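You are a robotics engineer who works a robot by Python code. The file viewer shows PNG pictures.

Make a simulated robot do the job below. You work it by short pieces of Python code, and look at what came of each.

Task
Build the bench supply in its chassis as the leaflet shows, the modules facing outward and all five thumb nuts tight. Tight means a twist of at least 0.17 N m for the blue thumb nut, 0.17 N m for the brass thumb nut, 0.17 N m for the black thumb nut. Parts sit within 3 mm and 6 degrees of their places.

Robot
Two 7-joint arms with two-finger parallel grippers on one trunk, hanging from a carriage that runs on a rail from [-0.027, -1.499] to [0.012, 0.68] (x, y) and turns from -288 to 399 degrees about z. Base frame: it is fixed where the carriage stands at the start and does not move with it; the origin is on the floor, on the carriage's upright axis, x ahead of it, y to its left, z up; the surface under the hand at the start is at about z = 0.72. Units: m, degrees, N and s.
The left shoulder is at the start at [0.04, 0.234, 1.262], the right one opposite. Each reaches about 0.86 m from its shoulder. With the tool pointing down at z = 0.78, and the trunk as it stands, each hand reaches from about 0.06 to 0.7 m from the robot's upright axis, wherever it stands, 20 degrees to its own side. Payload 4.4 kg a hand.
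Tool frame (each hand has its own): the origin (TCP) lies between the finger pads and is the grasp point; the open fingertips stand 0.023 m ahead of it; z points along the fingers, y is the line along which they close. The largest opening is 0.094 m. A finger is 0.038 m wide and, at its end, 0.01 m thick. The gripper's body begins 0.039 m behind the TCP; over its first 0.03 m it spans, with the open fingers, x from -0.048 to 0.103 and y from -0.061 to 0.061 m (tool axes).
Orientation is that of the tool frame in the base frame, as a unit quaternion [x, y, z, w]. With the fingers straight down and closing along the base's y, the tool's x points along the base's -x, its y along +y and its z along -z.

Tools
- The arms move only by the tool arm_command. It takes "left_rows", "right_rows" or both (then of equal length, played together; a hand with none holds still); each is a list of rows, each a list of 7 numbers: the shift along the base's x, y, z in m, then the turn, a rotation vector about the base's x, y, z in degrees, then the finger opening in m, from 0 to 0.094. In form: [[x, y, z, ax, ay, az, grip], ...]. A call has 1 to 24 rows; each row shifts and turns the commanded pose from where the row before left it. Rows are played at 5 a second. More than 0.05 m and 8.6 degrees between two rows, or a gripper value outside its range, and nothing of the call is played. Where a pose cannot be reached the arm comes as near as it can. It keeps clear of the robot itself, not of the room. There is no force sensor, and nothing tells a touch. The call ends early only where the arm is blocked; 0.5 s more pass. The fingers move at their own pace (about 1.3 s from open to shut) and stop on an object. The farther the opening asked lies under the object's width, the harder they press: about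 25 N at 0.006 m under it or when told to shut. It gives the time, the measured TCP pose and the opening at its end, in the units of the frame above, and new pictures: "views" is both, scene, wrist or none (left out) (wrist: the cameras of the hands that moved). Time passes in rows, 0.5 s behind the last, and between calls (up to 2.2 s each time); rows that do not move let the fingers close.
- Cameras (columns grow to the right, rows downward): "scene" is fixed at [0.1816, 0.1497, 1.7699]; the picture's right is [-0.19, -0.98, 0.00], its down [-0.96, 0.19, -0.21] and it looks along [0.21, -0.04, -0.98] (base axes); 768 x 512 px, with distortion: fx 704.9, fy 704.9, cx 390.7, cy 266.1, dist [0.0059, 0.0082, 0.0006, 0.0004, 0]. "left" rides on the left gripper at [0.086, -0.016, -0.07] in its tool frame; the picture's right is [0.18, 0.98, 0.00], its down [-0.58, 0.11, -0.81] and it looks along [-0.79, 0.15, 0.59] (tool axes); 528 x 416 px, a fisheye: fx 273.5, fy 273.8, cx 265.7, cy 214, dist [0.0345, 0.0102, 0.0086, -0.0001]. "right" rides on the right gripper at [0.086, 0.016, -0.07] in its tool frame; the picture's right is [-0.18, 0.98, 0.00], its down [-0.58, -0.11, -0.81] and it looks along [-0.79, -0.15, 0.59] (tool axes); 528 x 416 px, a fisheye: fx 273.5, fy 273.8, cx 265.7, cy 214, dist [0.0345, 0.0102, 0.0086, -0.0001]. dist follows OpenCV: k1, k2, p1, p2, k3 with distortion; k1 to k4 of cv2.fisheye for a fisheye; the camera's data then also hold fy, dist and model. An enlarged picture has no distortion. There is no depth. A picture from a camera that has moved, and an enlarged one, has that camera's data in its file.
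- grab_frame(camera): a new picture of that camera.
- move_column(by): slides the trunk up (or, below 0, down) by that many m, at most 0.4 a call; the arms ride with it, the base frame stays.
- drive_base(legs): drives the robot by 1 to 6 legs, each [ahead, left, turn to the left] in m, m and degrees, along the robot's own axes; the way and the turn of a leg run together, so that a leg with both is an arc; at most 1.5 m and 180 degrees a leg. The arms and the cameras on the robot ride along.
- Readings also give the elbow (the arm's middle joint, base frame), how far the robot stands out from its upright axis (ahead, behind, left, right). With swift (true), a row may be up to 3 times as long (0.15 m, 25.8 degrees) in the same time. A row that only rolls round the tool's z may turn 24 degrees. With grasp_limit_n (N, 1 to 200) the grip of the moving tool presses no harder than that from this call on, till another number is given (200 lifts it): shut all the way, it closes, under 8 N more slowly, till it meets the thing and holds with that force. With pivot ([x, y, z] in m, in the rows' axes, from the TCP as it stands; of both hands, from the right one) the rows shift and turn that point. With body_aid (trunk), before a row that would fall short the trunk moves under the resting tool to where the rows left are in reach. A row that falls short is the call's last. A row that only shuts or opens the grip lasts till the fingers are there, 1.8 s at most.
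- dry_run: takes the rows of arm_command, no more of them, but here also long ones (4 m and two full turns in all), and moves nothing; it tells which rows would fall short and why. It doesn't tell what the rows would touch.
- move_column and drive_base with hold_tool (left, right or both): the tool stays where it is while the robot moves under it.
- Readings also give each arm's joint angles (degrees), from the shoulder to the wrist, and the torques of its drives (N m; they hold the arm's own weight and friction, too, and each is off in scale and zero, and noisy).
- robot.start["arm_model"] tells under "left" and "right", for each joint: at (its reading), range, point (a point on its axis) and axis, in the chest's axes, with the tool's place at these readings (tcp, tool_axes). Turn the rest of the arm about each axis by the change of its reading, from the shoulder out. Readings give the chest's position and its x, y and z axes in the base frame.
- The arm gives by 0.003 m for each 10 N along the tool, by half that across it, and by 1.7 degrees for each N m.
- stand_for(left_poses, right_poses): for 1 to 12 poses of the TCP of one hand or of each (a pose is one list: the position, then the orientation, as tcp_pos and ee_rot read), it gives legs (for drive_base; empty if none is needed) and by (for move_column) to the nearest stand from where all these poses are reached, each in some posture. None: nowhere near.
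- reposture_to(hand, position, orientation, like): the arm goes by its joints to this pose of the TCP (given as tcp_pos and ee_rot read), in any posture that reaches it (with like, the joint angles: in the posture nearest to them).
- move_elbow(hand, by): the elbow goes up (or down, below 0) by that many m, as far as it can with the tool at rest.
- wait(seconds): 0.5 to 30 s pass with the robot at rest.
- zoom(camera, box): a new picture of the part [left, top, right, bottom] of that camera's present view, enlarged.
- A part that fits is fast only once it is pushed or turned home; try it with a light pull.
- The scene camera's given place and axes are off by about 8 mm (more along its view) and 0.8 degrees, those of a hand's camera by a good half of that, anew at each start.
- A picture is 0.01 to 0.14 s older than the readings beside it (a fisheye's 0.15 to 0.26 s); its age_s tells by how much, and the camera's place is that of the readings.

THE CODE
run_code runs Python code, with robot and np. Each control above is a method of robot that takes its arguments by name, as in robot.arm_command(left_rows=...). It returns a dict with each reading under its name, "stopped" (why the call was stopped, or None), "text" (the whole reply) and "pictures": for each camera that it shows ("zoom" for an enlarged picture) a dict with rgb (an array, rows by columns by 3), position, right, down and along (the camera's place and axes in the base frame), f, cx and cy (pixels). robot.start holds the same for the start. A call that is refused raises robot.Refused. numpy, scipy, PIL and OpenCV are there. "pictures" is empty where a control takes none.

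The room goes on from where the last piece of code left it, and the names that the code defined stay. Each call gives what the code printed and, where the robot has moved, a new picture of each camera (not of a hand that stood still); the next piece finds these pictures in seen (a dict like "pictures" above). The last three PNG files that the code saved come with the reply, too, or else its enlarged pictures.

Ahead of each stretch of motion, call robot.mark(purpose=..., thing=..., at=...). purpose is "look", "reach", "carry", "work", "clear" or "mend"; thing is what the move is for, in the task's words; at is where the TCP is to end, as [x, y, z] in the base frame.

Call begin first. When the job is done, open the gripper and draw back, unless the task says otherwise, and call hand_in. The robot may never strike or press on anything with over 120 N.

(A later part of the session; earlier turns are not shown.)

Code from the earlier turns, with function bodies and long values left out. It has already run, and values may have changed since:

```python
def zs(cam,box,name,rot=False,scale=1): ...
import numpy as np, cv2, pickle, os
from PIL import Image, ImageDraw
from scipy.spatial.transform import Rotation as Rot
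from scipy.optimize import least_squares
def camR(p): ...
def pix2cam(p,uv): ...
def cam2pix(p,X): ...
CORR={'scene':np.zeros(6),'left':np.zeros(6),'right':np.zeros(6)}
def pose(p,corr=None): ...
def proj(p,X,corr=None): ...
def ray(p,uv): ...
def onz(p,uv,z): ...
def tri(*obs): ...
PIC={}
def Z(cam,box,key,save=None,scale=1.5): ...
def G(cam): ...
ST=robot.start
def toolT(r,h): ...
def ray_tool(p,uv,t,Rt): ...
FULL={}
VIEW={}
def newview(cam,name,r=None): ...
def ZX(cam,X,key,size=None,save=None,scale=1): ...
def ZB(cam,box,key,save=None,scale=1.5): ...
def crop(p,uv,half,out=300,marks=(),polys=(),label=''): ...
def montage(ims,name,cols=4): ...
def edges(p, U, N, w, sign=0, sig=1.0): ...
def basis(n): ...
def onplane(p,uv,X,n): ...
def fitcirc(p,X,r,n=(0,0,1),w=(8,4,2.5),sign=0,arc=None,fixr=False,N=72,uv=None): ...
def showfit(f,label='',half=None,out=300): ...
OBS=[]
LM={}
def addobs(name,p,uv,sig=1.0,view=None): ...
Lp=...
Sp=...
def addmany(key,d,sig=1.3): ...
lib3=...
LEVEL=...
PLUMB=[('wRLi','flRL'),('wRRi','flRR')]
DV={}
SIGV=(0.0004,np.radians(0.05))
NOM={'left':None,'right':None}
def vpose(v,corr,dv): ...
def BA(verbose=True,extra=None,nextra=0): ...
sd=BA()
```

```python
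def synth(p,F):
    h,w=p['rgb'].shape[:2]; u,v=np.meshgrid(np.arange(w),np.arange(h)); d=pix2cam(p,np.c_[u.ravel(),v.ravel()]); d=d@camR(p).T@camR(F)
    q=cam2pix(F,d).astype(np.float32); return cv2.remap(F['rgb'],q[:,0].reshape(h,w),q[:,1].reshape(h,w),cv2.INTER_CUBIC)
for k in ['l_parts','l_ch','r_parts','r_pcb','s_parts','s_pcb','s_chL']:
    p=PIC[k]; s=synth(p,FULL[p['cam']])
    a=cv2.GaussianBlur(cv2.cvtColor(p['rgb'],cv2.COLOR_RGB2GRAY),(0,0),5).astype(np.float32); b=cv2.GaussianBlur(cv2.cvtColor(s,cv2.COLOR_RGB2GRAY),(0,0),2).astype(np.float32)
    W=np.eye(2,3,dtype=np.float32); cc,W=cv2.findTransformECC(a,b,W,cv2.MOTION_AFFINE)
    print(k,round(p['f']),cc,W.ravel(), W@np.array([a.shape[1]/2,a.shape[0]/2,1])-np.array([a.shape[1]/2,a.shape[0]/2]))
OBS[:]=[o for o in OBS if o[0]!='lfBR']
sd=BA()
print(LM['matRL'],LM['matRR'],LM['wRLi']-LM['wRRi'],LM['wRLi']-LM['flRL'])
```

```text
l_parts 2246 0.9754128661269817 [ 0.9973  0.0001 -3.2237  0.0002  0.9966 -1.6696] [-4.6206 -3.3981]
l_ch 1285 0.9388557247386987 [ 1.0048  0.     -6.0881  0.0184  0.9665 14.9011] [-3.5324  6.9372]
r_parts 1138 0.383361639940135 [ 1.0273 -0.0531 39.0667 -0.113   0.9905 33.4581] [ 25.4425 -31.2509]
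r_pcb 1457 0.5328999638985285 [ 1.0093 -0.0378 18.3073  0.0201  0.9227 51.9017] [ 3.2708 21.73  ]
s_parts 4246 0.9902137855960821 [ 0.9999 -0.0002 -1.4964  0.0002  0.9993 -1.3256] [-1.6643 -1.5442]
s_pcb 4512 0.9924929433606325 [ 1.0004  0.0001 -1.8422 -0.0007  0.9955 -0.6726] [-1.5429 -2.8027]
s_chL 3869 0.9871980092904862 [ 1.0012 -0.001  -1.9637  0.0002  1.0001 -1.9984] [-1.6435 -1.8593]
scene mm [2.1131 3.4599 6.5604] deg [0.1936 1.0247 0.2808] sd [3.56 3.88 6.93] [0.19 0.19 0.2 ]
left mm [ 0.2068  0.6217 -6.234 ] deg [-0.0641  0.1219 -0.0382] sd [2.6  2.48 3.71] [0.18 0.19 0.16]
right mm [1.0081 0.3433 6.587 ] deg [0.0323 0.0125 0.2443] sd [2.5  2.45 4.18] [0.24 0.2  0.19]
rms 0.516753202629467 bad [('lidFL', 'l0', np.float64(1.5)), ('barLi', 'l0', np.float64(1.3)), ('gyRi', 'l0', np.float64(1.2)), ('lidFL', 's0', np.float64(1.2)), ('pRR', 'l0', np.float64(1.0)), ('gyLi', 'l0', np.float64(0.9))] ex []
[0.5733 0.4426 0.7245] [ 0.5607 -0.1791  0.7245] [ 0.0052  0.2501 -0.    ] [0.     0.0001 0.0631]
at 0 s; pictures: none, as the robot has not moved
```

```python
for k in LM: print(k,LM[k])
def Z(cam,box,key,save=None,scale=1.5):
    r=robot.zoom(camera=cam,box=[int(round(b)) for b in box]); p=dict(r['pictures']['zoom']); p['cam']=cam
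    if scale!=1:
        h,w=p['rgb'].shape[:2]
        p['rgb']=np.array(Image.fromarray(p['rgb']).resize((int(w*scale),int(h*scale)),Image.BICUBIC))
    p['f']*=scale;p['cx']=p['cx']*scale-.5;p['cy']=p['cy']*scale-.5
    PIC[key]=p
    if save: Image.fromarray(p['rgb']).save(save)
    return p
ims=[]
p=PIC['s_parts']
for n,X,r in [('pad',LM['pad'],.030),('padh',LM['pad'],.004),('disc',LM['disc'],.027),('disch',LM['disc'],.004),('blue',LM['blue'],.0125),('blueh',LM['blue'],.0033),('sp4',LM['sp4'],.0065),('sp4h',LM['sp4'],.003)]:
    f=fitcirc(p,X,r,w=(7,4,3) if r>.005 else (4,3)); print(n,f['X'],round(f['r']*2000,2),f['res']); ims.append(showfit(f,n))
montage(ims,'a.png')
lib4=r'''
from scipy.spatial.transform import Slerp
DOWN=Rot.from_quat([0,1,0,0])
def ori(yaw=0,pitch=0):
    # yaw about base z; pitch about the closing axis: + leans the body away from the camera side (camera up)
    return Rot.from_euler('z',yaw,degrees=True)*Rot.from_euler('y',pitch,degrees=True)*DOWN
def plan(h,wps,start=None):
    p,R,g=start or CMD[h]; rows=[]
    for w in wps:
        q=np.array(w['p'],float) if w.get('p') is not None else (p+np.array(w['d'],float) if 'd' in w else p)
        Q=w.get('R',R); g2=w.get('g',g); rv=(Q*R.inv()).as_rotvec()
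        if 'spin' in w: rv=np.array([0,0,np.radians(w['spin'])]); Q=Rot.from_rotvec(rv)*R
        off=np.array(w.get('off',(0,0,0)),float)
        a=p+R.apply(off); b=q+Q.apply(off) if not w.get('keep') else a+np.array(w.get('d',(0,0,0)),float)
        n=w.get('n') or max(1,int(np.ceil(max(np.linalg.norm(b-a)/w.get('v',.04),np.degrees(np.linalg.norm(rv))/w.get('a',8.0))-1e-6)))
        R0,g0=R,g
        for i in range(1,n+1):
            s=i/n; Rn=Rot.from_rotvec(rv*s)*R0; pn=a+(b-a)*s-Rn.apply(off)
            gn=g2 if w.get('gnow') else g0+(g2-g0)*s
            rows.append([float(x) for x in np.r_[pn-p,np.degrees((Rn*R.inv()).as_rotvec()),np.clip(gn,0,.094)]]); p,R=pn,Rn
        g=g2
    return rows,(p,R,g)
LOG=[]
def state(r,hs=('left','right')):
    for h in hs:
        t,Rt=toolT(r,h); e=(Rot.from_matrix(Rt)*CMD[h][1].inv()).as_rotvec()
        print(h,'t=%.1f'%r['time'],'tcp',t,'err mm',((t-CMD[h][0])*1000).round(1),'deg',np.degrees(e).round(2),'w',r[h+'_width'],'\n   q',r[h+'_joint angles'],'tq',r[h+'_joint torques'])
def go(h=None,wps=None,quiet=False,both=None,**kw):
    global LAST
    P={k:plan(k,w) for k,w in (both or {h:wps}).items()}
    n=max(len(v[0]) for v in P.values())
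    for k in P: P[k][0].extend([[0,0,0,0,0,0,float(P[k][1][2])]]*(n-len(P[k][0])))
    nc=int(np.ceil(n/24)); cuts=[min(24*i,n) for i in range(nc+1)]
    for a,b in zip(cuts,cuts[1:]):
        r=robot.arm_command(**{k+'_rows':v[0][a:b] for k,v in P.items()},**kw); LAST=r
        LOG.append({k:v for k,v in r.items() if k!='pictures'})
        if r['stopped']:
            print('STOPPED',r['stopped'],r['text'])
            for k in P: CMD[k]=(np.array(r[k+'_tcp_pos']),Rot.from_quat(r[k+'_ee_rot']),P[k][0][b-1][6])
            raise RuntimeError('stopped')
    for k in P: CMD[k]=P[k][1]
    if not quiet: state(r,list(P))
    return r
def dry(h,wps,start=None):
    rows,_=plan(h,[dict(w,n=w.get('dn',1)) for w in wps],start)
    r=robot.dry_run(**{h+'_rows':rows}); print(r['text']); return r
def mark(purpose,thing,at): robot.mark(purpose=purpose,thing=thing,at=[float(round(x,4)) for x in at])
'''
open('lib4.py','w').write(lib4); exec(lib4)
CMD={'left':(np.array([0.278,0.3525,1.005]),DOWN,0.094),'right':(np.array([0.5158,0.0506,1.087]),DOWN,0.094)}
LAST=ST
dry('left',[dict(p=[.515,.405,.83]),dict(p=[.515,.405,.755]),dict(p=[.515,.405,.86]),dict(p=[.29,.22,.86]),dict(p=[.29,.22,.752])])
```

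```text
stud [0.2847 0.2052 0.7886]
post1 [0.3162 0.1365 0.8105]
s_rl [0.3106 0.0967 0.7503]
wRLi [0.3612 0.2608 0.7944]
wRLo [0.364  0.2608 0.7944]
gyLi [0.3603 0.2266 0.7944]
gyLo [0.3631 0.2265 0.7945]
gyRi [0.3597 0.1952 0.7944]
gyRo [0.3625 0.1951 0.7945]
gnLi [0.3579 0.0995 0.7945]
flRL [0.3612 0.2607 0.7313]
barLi [0.3338 0.2674 0.7332]
barLo [0.3338 0.2727 0.7332]
blue [0.4294 0.307  0.7403]
disc [0.5163 0.3236 0.739 ]
pad [0.5179 0.4039 0.7388]
sp4 [0.4388 0.4531 0.726 ]
sp1 [0.6523 0.3658 0.726 ]
lfBLi [0.5986 0.3327 0.7269]
lfBL [0.5959 0.3422 0.7196]
matRL [0.5733 0.4426 0.7245]
lidRL [0.5597 0.2608 0.7879]
lidFL [0.3995 0.264  0.7879]
hRL [ 0.5132 -0.0651  0.7285]
hRR [ 0.5505 -0.1224  0.7285]
hFR [ 0.4998 -0.1551  0.7285]
hFL [ 0.4627 -0.0978  0.7285]
pRL [ 0.5162 -0.0486  0.7285]
pRR [ 0.5665 -0.1258  0.7285]
pFR [ 0.4964 -0.1715  0.7285]
pFL [ 0.4464 -0.0944  0.7285]
matRR [ 0.5607 -0.1791  0.7245]
lfBRi [ 0.5905 -0.0699  0.7269]
lfBR [ 0.5488 -0.0373  0.8034]
flRR [0.356  0.0107 0.7313]
wRRi [0.356  0.0107 0.7945]
post2 [0.2463 0.1376 0.8105]
s_fr [0.249  0.0304 0.7503]
pad [0.5178 0.4039 0.7388] 60.43 0.14855350582593613
padh [0.5181 0.4041 0.7388] 7.94 0.034939825036407246
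disc [0.5163 0.3236 0.739 ] 53.87 0.08058112238647164
disch [0.5163 0.3237 0.739 ] 7.09 0.04807343397851607
blue [0.4296 0.3073 0.7403] 24.49 0.05915918640592223
blueh [0.4295 0.3073 0.7403] 6.66 0.019251572996486485
sp4 [0.4387 0.4531 0.726 ] 12.9 0.023307529667355276
sp4h [0.4388 0.4531 0.726 ] 5.92 0.018874267276232537
every row is in reach
at 0 s; pictures: scene, a.png
```

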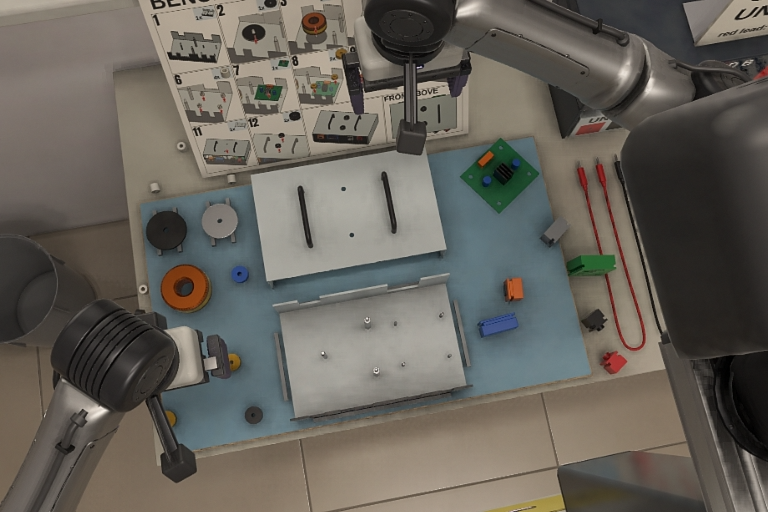

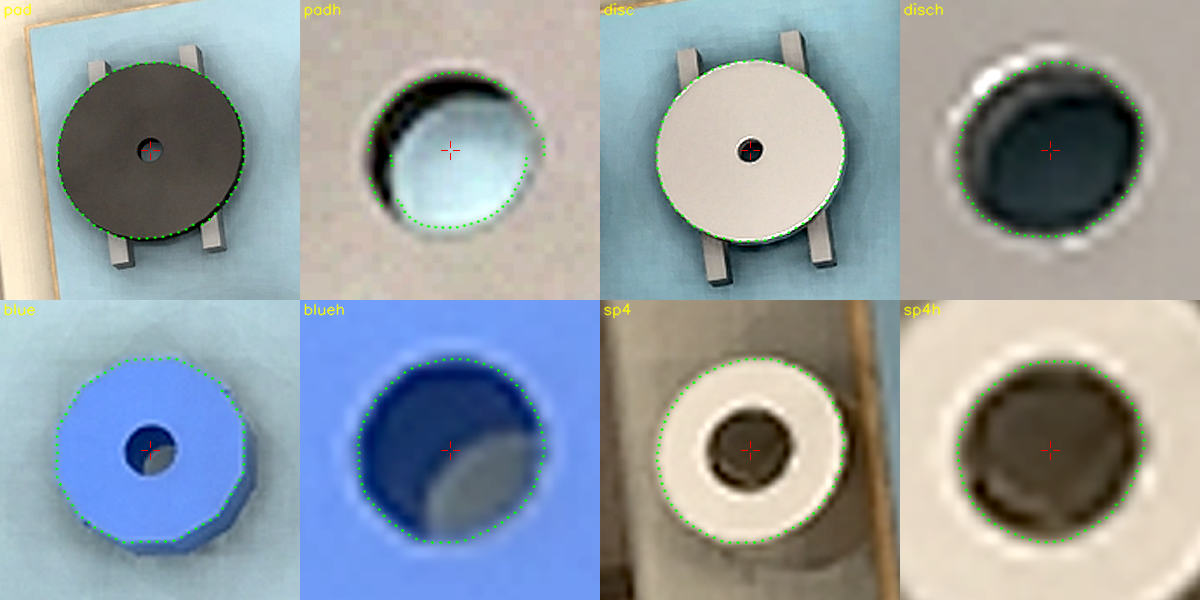

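```python
ZB('left',[335,140,423,228],'fA_94',scale=1); ZB('left',[105,108,193,196],'fB_94',scale=1)
ZB('left',[215,5,303,93],'l0_br1',scale=1); ZB('left',[300,0,388,88],'l0_br2',scale=1); ZB('left',[275,75,363,163],'l0_bk2',scale=1)
ZB('left',[0,0,88,88],'l0_A',scale=1); ZB('left',[70,0,158,88],'l0_B',scale=1); ZB('left',[120,0,208,88],'l0_C',scale=1)
ZB('scene',[190,340,318,425],'s0_nuts',scale=1)
mark('reach','rubber pad',[.518,.404,.757])
r=go('left',[dict(p=[.49,.399,.87],g=.084,v=.04),dict(p=[.518,.404,.815],g=.080,v=.022)])
newview('left','l1',r); print(FULL['left']['position'])
```

```text
left t=2.9 tcp [0.5176 0.4046 0.8163] err mm [-0.4  0.6  1.3] deg [0.11 0.23 0.  ] w 0.0838 
   q [27.7, 41.0, -32.2, 78.5, 47.7, -87.4, 15.3] tq [17.29, 10.02, 6.51, 4.22, -0.07, -0.03, 0.04]
[0.4326 0.3879 0.8867]
at 3 s; pictures: scene, left, 047_zoom.png, 048_zoom.png, 049_zoom.png
```

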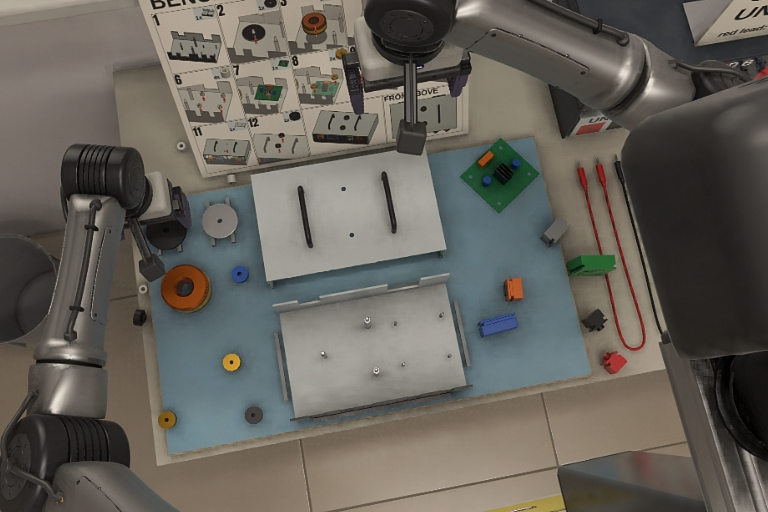

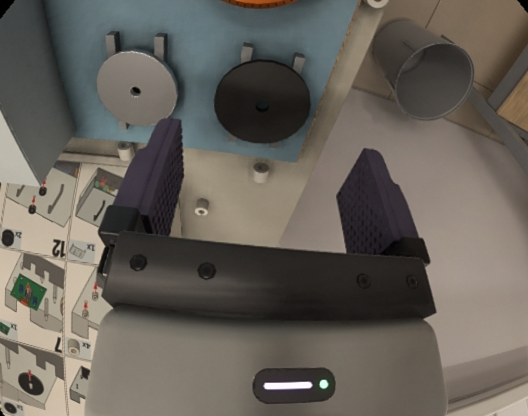

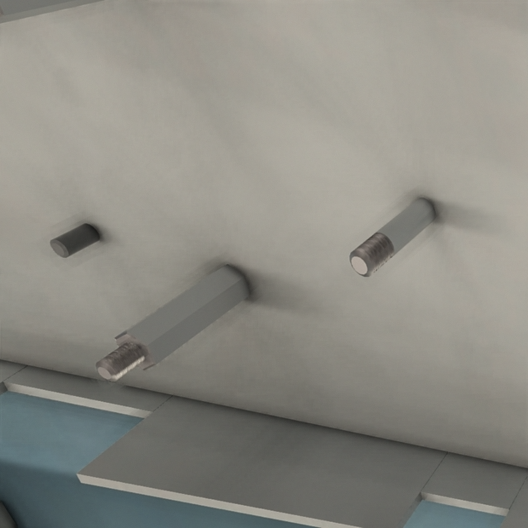

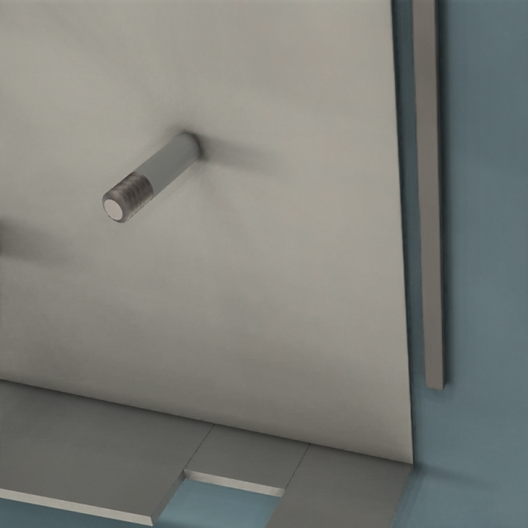

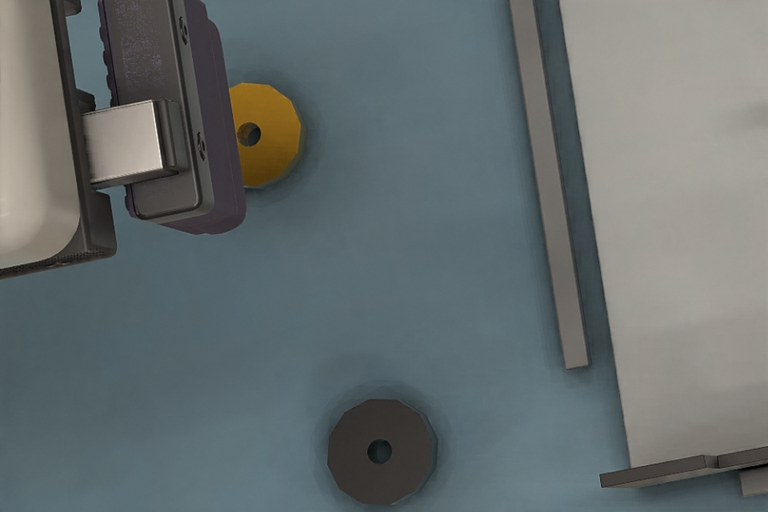

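```python
r=robot.grab_frame(camera='left'); print({k:v for k,v in r.items() if k!='pictures'}); print(r['pictures']['left']['position'],FULL['left']['position'],seen['left']['position'])
def mount(v):
    V=VIEW[v]; t,Rt=V['tool']; return Rt.T@(V['position']-t), Rt.T@V['R']
print(mount('l0'),mount('l1'),mount('r0'))
newview('left','l1',LAST); print(mount('l1'))
ZB('left',[205,35,320,150],'l1_pad','a.png',2); ZB('left',[85,25,200,170],'l1_disc','b.png',2); ZB('left',[180,140,310,230],'l1_sp','c.png',2)
```

```text
{'stopped': None, 'text': 'taken', 'taken': ''}
[0.4326 0.3879 0.8867] [0.4326 0.3879 0.8867] [0.4326 0.3879 0.8867]
(array([ 0.0861, -0.0174, -0.0708]), array([[ 0.1826, -0.5816, -0.7927],
       [ 0.9832,  0.1063,  0.1485],
       [-0.0021, -0.8065,  0.5913]])) (array([ 0.0853, -0.0166, -0.0701]), array([[ 0.1837, -0.5812, -0.7928],
       [ 0.983 ,  0.1095,  0.1475],
       [ 0.0011, -0.8064,  0.5914]])) (array([ 0.0861,  0.0163, -0.0694]), array([[-0.1845, -0.5798, -0.7936],
       [ 0.9828, -0.1085, -0.1493],
       [ 0.0005, -0.8075,  0.5898]]))
(array([ 0.0853, -0.0166, -0.0701]), array([[ 0.1837, -0.5812, -0.7928],
       [ 0.983 ,  0.1095,  0.1475],
       [ 0.0011, -0.8064,  0.5914]]))
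at 3 s; pictures: a.png, b.png, c.png
```

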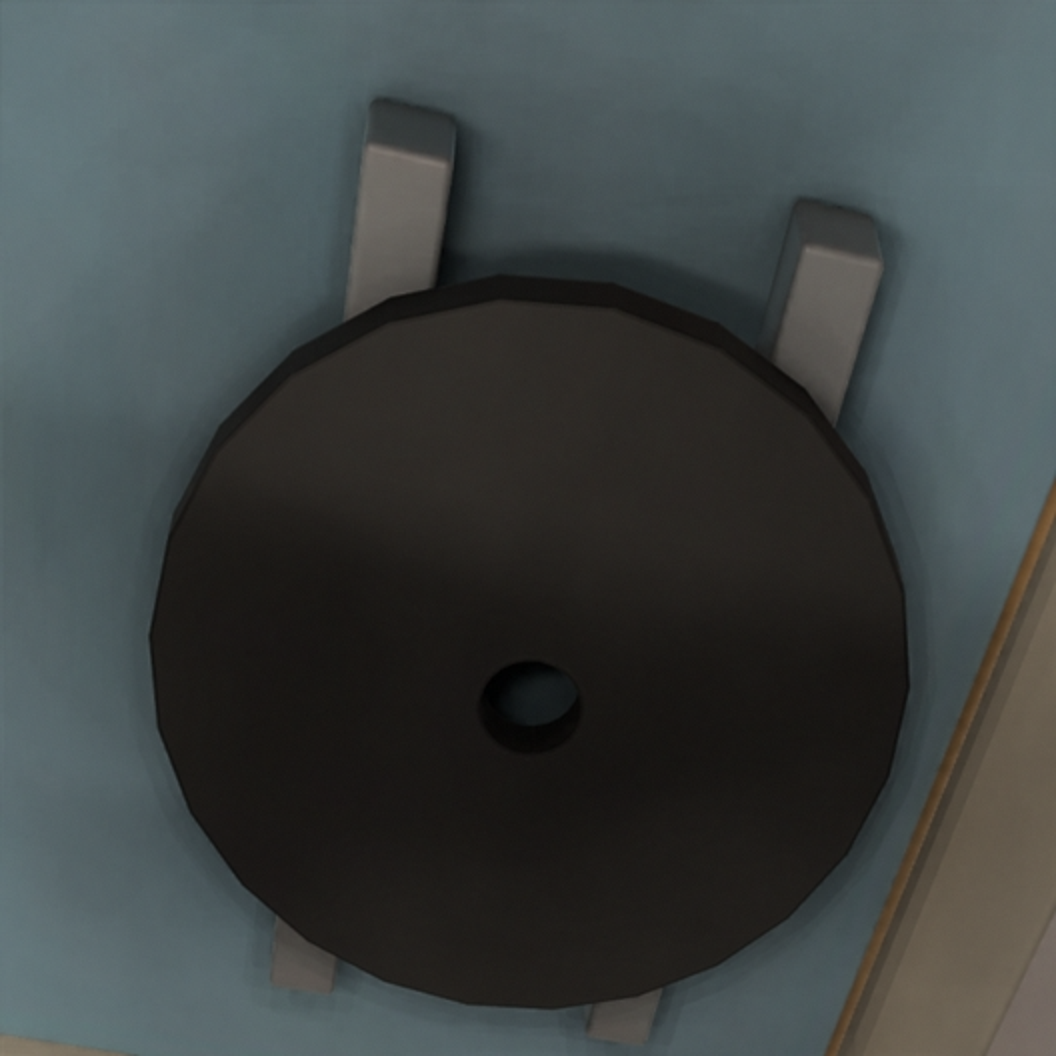

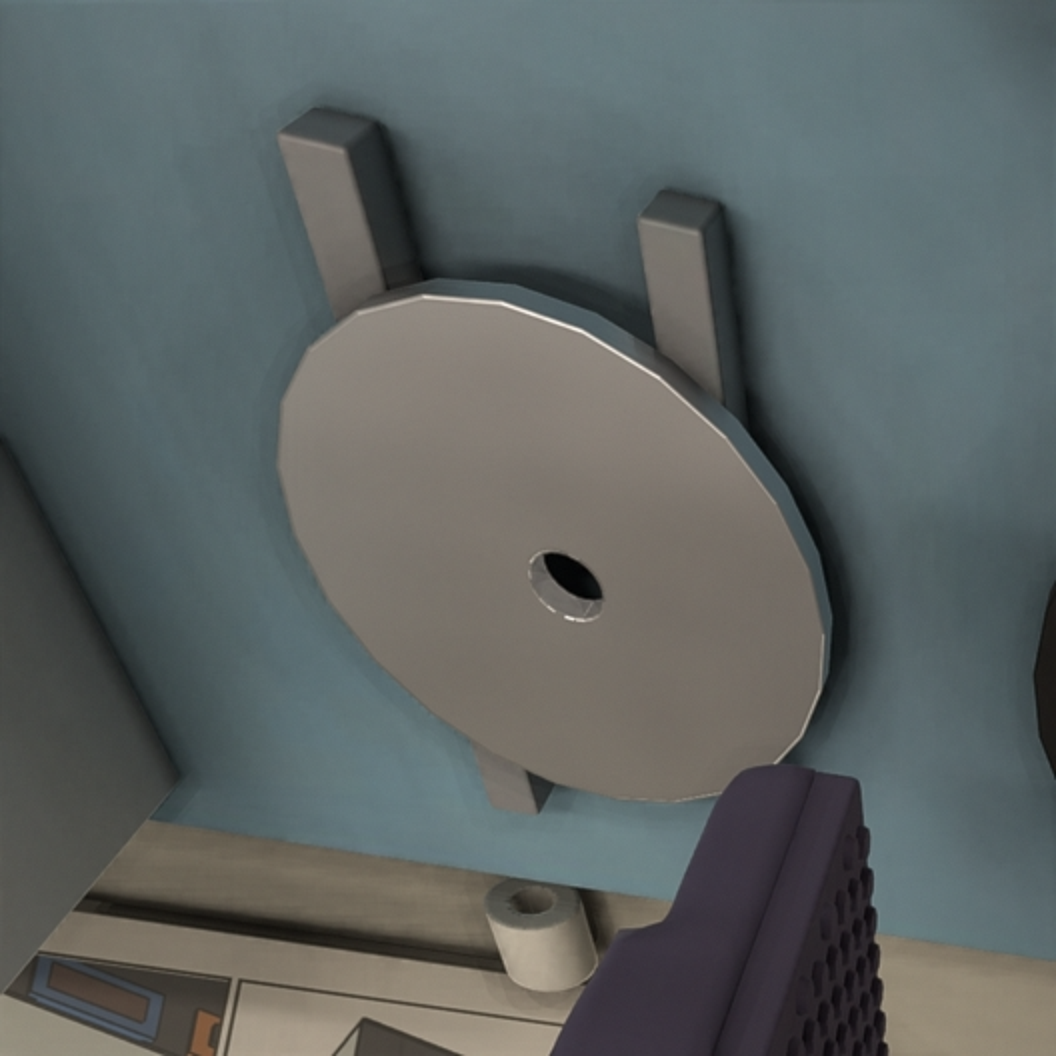

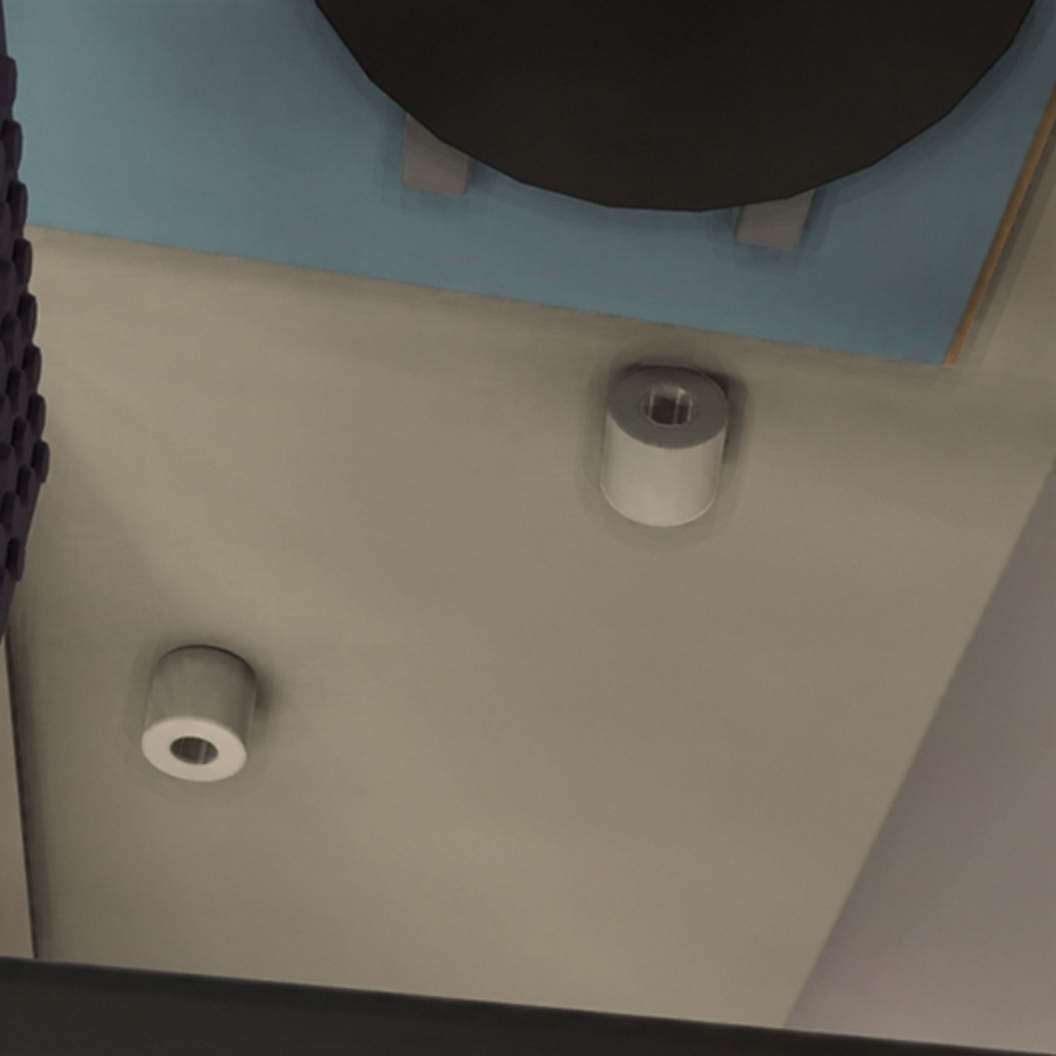

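```python
ims=[]
def lmfit(name,p,r,uv=None,w=(10,5,3),sig=.7,store=True,**kw):
    f=fitcirc(p,LM[name],r,w=w,uv=uv,**kw); ims.append(showfit(f,name+' '+p['view']))
    print(name,p['view'],f['X'],'d',round(f['r']*2000,2),'res',round(f['res'],3))
    if store: addobs(name,p,f['uv'],sig)
    return f
lmfit('pad',PIC['l1_pad'],.0302,uv=(530,706),w=(14,6,4),sig=1)
lmfit('disc',PIC['l1_disc'],.0268,uv=(566,585),w=(8,5,3),sig=1)
lmfit('sp1',PIC['l1_sp'],.0064,uv=(193,750),w=(5,3),sig=1)
p=ZB('left',[335,0,423,88],'l1_sp4',scale=1.5)
p=ZB('left',[0,130,130,260],'l1_leaf','b.png',scale=2)
montage(ims,'a.png')
ZB('scene',[100,270,228,355],'s1_bk2','c.png',scale=1.5)
ZB('left',[325,138,413,226],'fA_80',scale=1); ZB('left',[118,108,206,196],'fB_80',scale=1)
ZB('scene',[150,345,278,430],'s1_nuts',scale=1.5)
```

```text
pad l1 [0.5192 0.4028 0.7388] d 61.24 res 0.035
disc l1 [0.5177 0.3207 0.739 ] d 54.87 res 0.054
sp1 l1 [0.6564 0.364  0.726 ] d 13.35 res 0.034
at 3 s; pictures: b.png, a.png, c.png
```

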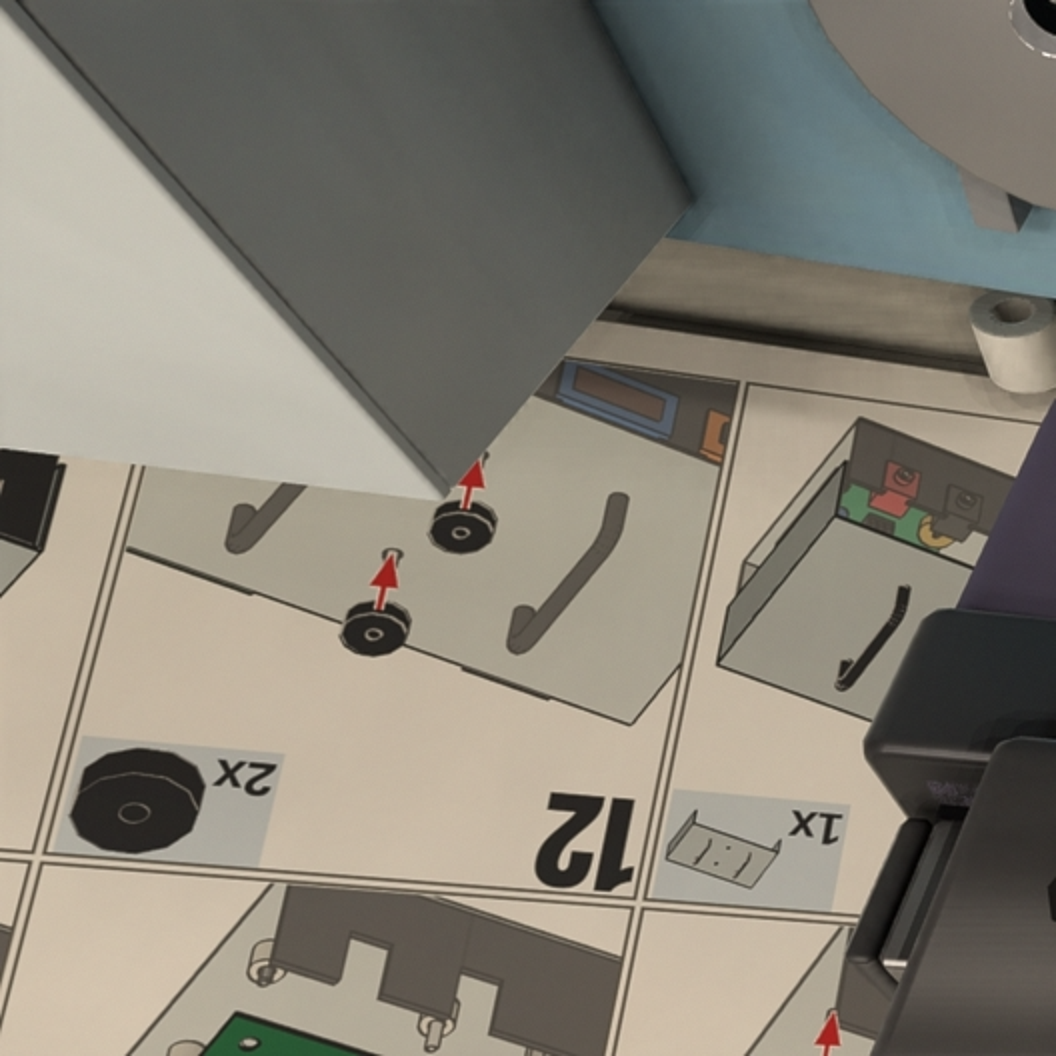

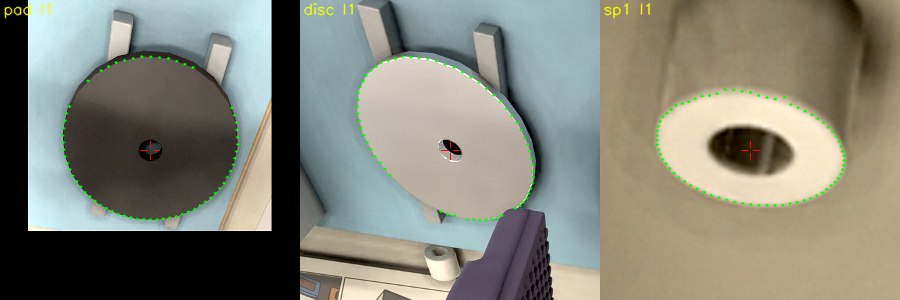

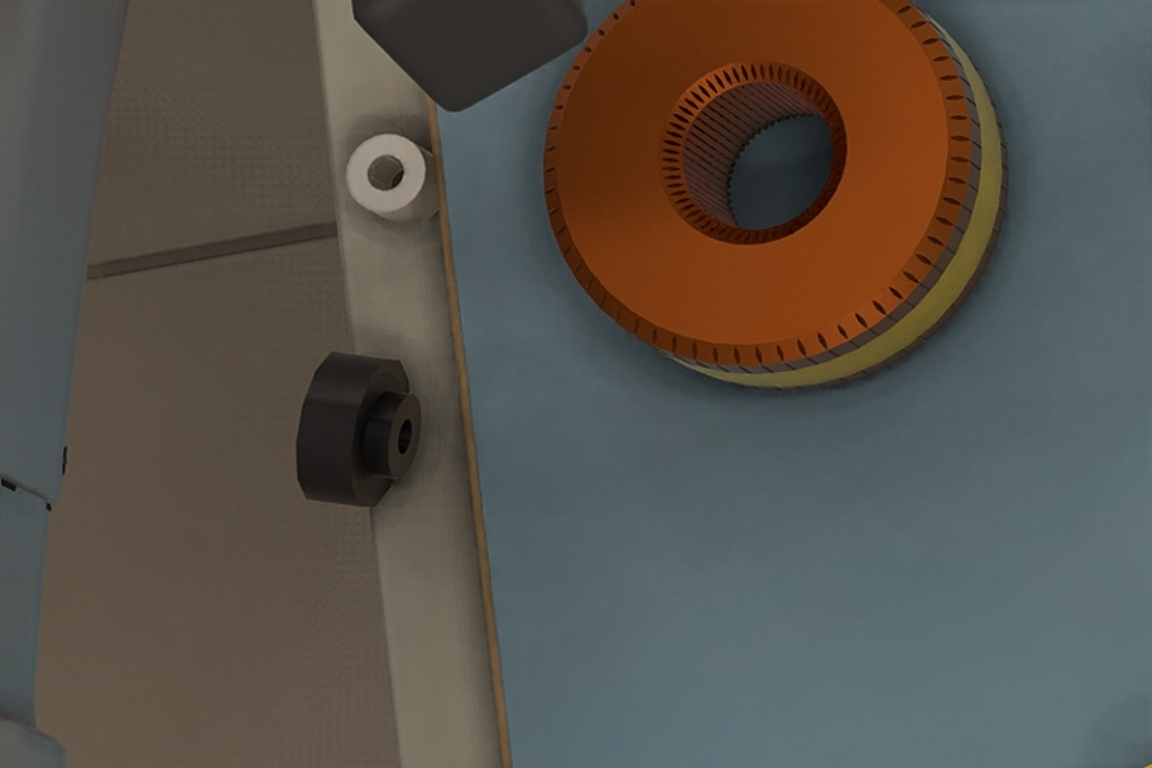

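```python
addmany('l1_sp',{'matRL':(955,366)},1.5)
addmany('l1_leaf',{'lidRL':(444,500),'lf1112':(744,383),'lfX':(637,903),'lfNut':(460,533)},1.3)
addmany('s_parts',{'lf1112':(1103,181),'lfNut':(1218,61)})
addmany('r_parts',{'lf1112':(31,726),'lfX':(76,986)},1.8)
ims=[]
lmfit('sp4',PIC['l1_sp4'],.0064,w=(25,12,5,3),sig=1.5,store=False)
montage(ims+[cv2.resize(PIC['l1_sp4']['rgb'],(300,300))],'a.png')
def enh(p,s=1.5,g=.7,hi=None):
    a=p['rgb'].astype(float); hi=hi or np.percentile(a,99); a=np.clip(a/hi,0,1)**g*255
    return cv2.resize(a.astype(np.uint8),None,fx=s,fy=s,interpolation=cv2.INTER_CUBIC)
montage([enh(PIC['fA_94'],1.4,1,110),enh(PIC['fA_80'],1.4,1,110)],'b.png')
montage([enh(PIC['fB_94'],1.4,1,110),enh(PIC['fB_80'],1.4,1,110)],'c.png')
sd=BA()
```

```text
sp4 l1 [0.4378 0.4527 0.726 ] d 13.37 res 0.005
scene mm [ 0.7848  4.8128 10.422 ] deg [0.3154 1.0728 0.35  ] sd [3.21 3.77 3.58] [0.17 0.16 0.15]
left mm [-0.2922  0.3456 -5.572 ] deg [-0.3346 -0.043  -0.0033] sd [2.24 2.26 3.47] [0.12 0.12 0.15]
right mm [1.1564 0.9103 5.5419] deg [0.0022 0.0067 0.3012] sd [2.29 2.28 3.52] [0.23 0.17 0.18]
rms 0.5237501941462284 bad [('barLi', 'l0', np.float64(1.6)), ('lidFL', 'l0', np.float64(1.5)), ('lidFL', 's0', np.float64(1.2)), ('gyRi', 'l0', np.float64(1.2)), ('matRL', 'l0', np.float64(1.0)), ('barLi', 's0', np.float64(1.0))] ex []
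at 3 s; pictures: a.png, b.png, c.png
```

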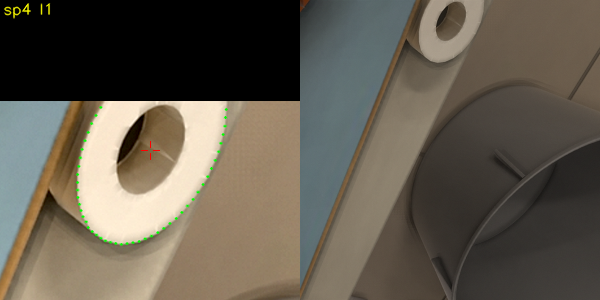

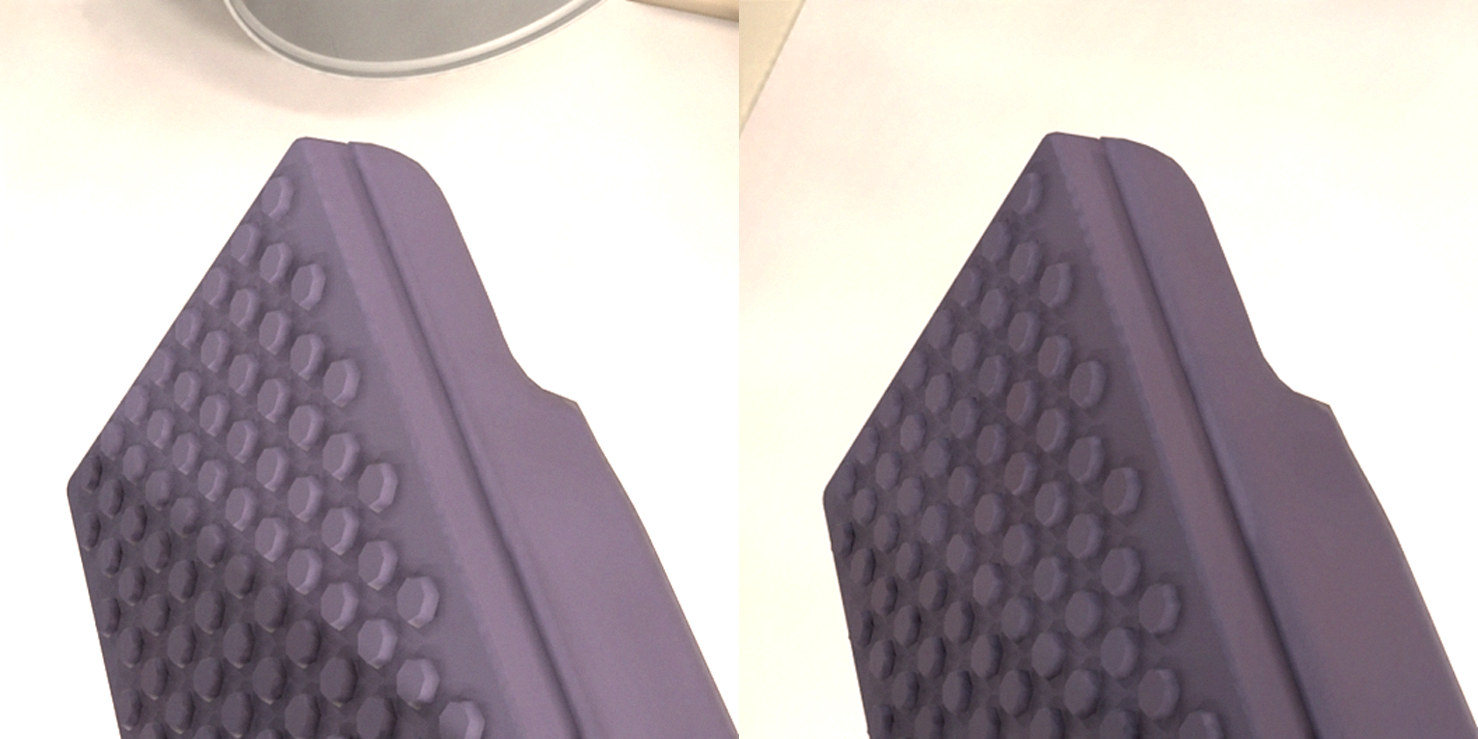

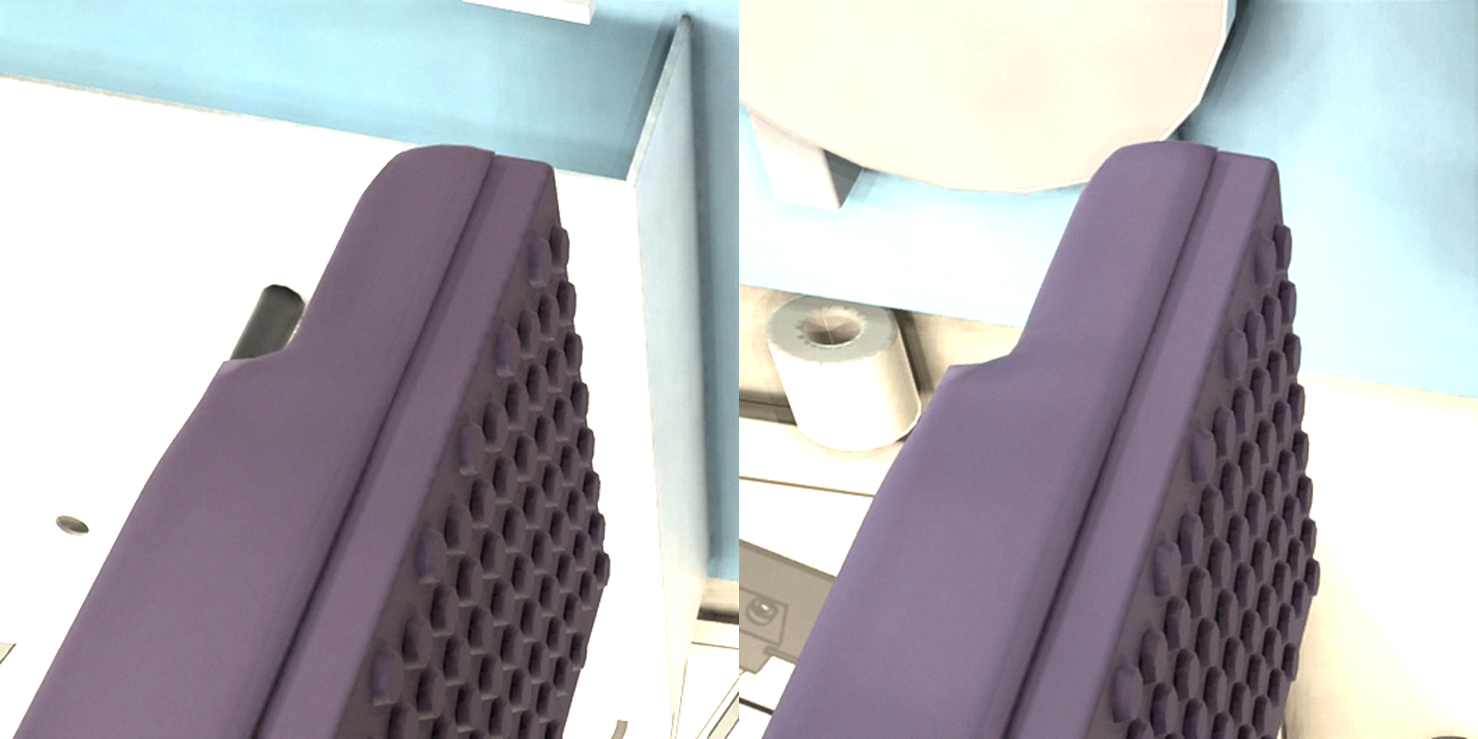

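```python
addobs('sp4',PIC['l1_sp4'],fitcirc(PIC['l1_sp4'],[0.4378,0.4527,0.726],.0066,w=(25,12,5,3))['uv'],1.5)
Mir=np.diag([1,-1,1.]); MirC=np.diag([-1,1,1.])
def nommount():
    ps=[];Rs=[]
    for v,V in VIEW.items():
        if 'tool' in V:
            p,R=mount(v)
            if V['cam']=='right': p=Mir@p;R=Mir@R@MirC
            ps.append(p);Rs.append(R)
    p=np.mean(ps,0);R=Rot.from_matrix(Rs).mean().as_matrix()
    NOM['left']=(p,R);NOM['right']=(Mir@p,Mir@R@MirC); return np.std(ps,0)
nommount(); print(NOM)
def eye(cam,corr=None):
    p,R=NOM[cam];c=(corr or CORR)[cam]; return p+R@c[:3],R@Rot.from_rotvec(c[3:]).as_matrix()
FOBS=[]
def addf(key,side,feat,w,uv,sig=1.5): FOBS.append((PIC[key]['cam'],side,feat,w,pix2cam(PIC[key],np.array(uv)/1.4)[0],sig/PIC[key]['f']))
addf('fA_94',1,'near',.0942,(300,138),3);addf('fA_94',1,'far',.0942,(66,490),3);addf('fB_94',-1,'near',.0942,(552,164),3);addf('fB_94',-1,'far',.0942,(603,590),4)
addf('fA_94',1,'seam',.0942,(349,143));addf('fB_94',-1,'seam',.0942,(494,153));addf('fA_94',1,'sh',.0942,(577,403));addf('fB_94',-1,'sh',.0942,(225,362))
def fpoint(side,feat,w,ex):
    if feat=='near': return np.array([.0185+ex[0],side*(w/2+.0004+ex[1]),.0228+ex[2]])
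    if feat=='far': return np.array([-.0185-ex[0],side*(w/2+.0004+ex[1]),.0228+ex[2]])
    if feat=='seam': return np.array([.0185+ex[3],side*(w/2+.003+ex[4]),.0228+ex[5]])
    if feat=='sh': return np.array([.017+ex[6],side*(w/2+.013+ex[7]),.008+ex[8]])
def fextra(corr,P,ex):
    r=[]
    for cam,side,feat,w,d,s in FOBS:
        o,R=eye(cam,corr); e=(fpoint(side,feat,w,ex)-o)@R; r.append((e/np.linalg.norm(e)-d)/s)
    r.append(ex/np.array([.001,.0004,.0004,.001,.002,.0005,.005,.005,.01]))
    return np.concatenate(r)
def BAF(verbose=True):
    nommount(); return BA(verbose,fextra,9)
sd=BAF()
print(eye('left')[0])
o,R=eye('left')
for a,b,ua,ub in [('fA_94','fA_80',(349,143),(362,138)),('fB_94','fB_80',(494,153),(478,148))]:
    out=[]
    for k,u in((a,ua),(b,ub)):
        d=R@pix2cam(PIC[k],np.array(u)/1.4)[0]; out.append(o+d*(.0228-o[2])/d[2])
    print(out)
for k in ['pad','disc','blue','stud','post1','flRL','matRL','sp1','sp4']: print(k,LM[k],sd[k].round(1))
print(DV)
```

```text
{'left': (array([ 0.0858, -0.0168, -0.0701]), array([[ 0.1836, -0.5809, -0.793 ],
       [ 0.983 ,  0.1081,  0.1484],
       [-0.0005, -0.8068,  0.5908]])), 'right': (array([ 0.0858,  0.0168, -0.0701]), array([[-0.1836, -0.5809, -0.793 ],
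       [ 0.983 , -0.1081, -0.1484],
       [ 0.0005, -0.8068,  0.5908]]))}
scene mm [0.8452 4.2337 9.4769] deg [0.3368 1.1184 0.2652] sd [2.62 3.13 2.44] [0.17 0.15 0.09]
left mm [-1.078   1.1473 -5.9319] deg [-0.2798 -0.0185 -0.0997] sd [0.3  0.46 1.12] [0.11 0.11 0.07]
right mm [0.7101 1.9756 5.4875] deg [-0.033   0.0331  0.2154] sd [1.59 1.59 1.71] [0.22 0.15 0.13]
rms 0.5349654415218997 bad [('barLi', 'l0', np.float64(1.6)), ('lidFL', 'l0', np.float64(1.5)), ('lidFL', 's0', np.float64(1.2)), ('matRL', 'l0', np.float64(1.2)), ('gyRi', 'l0', np.float64(1.2)), ('sp4', 's0', np.float64(1.0))] ex [ 0.0002 -0.0001 -0.      0.0004  0.0006  0.0001  0.0019 -0.0006 -0.0067]
[ 0.0897 -0.0186 -0.0745]
[array([0.0189, 0.0507, 0.0228]), array([0.0189, 0.0457, 0.0228])]
[array([ 0.019 , -0.0507,  0.0228]), array([ 0.0191, -0.0458,  0.0228])]
pad [0.5176 0.401  0.7437] [1.1 0.5 1.4]
disc [0.516  0.3214 0.744 ] [1.  0.5 1.2]
blue [0.4299 0.305  0.7446] [1.1 0.5 1.5]
stud [0.2863 0.2041 0.7916] [0.9 0.6 1.5]
post1 [0.3175 0.1358 0.8134] [1.  0.8 1.4]
flRL [0.3623 0.2592 0.7355] [0.9 0.5 1.6]
matRL [0.5725 0.4396 0.7296] [1.2 0.6 1.4]
sp1 [0.651  0.3631 0.7316] [1.3 0.6 1.2]
sp4 [0.4387 0.4494 0.7315] [0.9 0.5 1.2]
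{'l0': array([ 0.0002, -0.0002,  0.0002, -0.0006,  0.0001, -0.0004]), 'r0': array([ 0.0001,  0.    ,  0.    , -0.    ,  0.    ,  0.0001]), 's0': array([-0., -0., -0.,  0.,  0.,  0.]), 'l1': array([-0.0002,  0.0002, -0.0002,  0.0004, -0.0001,  0.0006])}
at 3 s; pictures: none, as the robot has not moved
```

```python
lib4=lib4.replace("gn=g2 if w.get('gnow') else g0+(g2-g0)*s","gn=g2")
open('lib4.py','w').write(lib4); exec(lib4)
p=PIC['l1_pad']
f=fitcirc(p,LM['pad'],.0302,w=(8,4,3)); print(f['X'],f['r'])
# thickness from the near rim
A=onz(p,(500,300),LM['pad'][2]); o,d=ray(p,(499,276)); d=d[0]; s=((A-o)[:2]@d[:2])/(d[:2]@d[:2]); print('thick',A[2]-(o+s*d)[2])
A=onz(p,(366,143),LM['pad'][2]-.004); o,d=ray(p,(371,101)); d=d[0]; s=((A-o)[:2]@d[:2])/(d[:2]@d[:2]); print('rail',A[2]-(o+s*d)[2])
r=go('left',[dict(p=[.5176,.401,.785],g=.070,n=4),dict(p=[.5176,.401,.7612],n=4)])
newview('left','l2',r); print(FULL['left']['position'])
ZB('left',[170,90,370,290],'l2_pad','a.png',2)
```

```text
[0.518  0.4008 0.7437] 0.029767129666613313
thick 0.003673409403846861
rail 0.007069035077774455
left t=5.0 tcp [0.5187 0.4002 0.7614] err mm [ 1.1 -0.8  0.2] deg [0.11 0.23 0.  ] w 0.0701 
   q [27.2, 37.0, -33.7, 69.9, 45.1, -80.7, 12.3] tq [17.99, 9.67, 5.92, 3.95, 0.03, 0.06, -0.02]
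[0.4323 0.3837 0.8311]
at 5 s; pictures: scene, left, a.png
```

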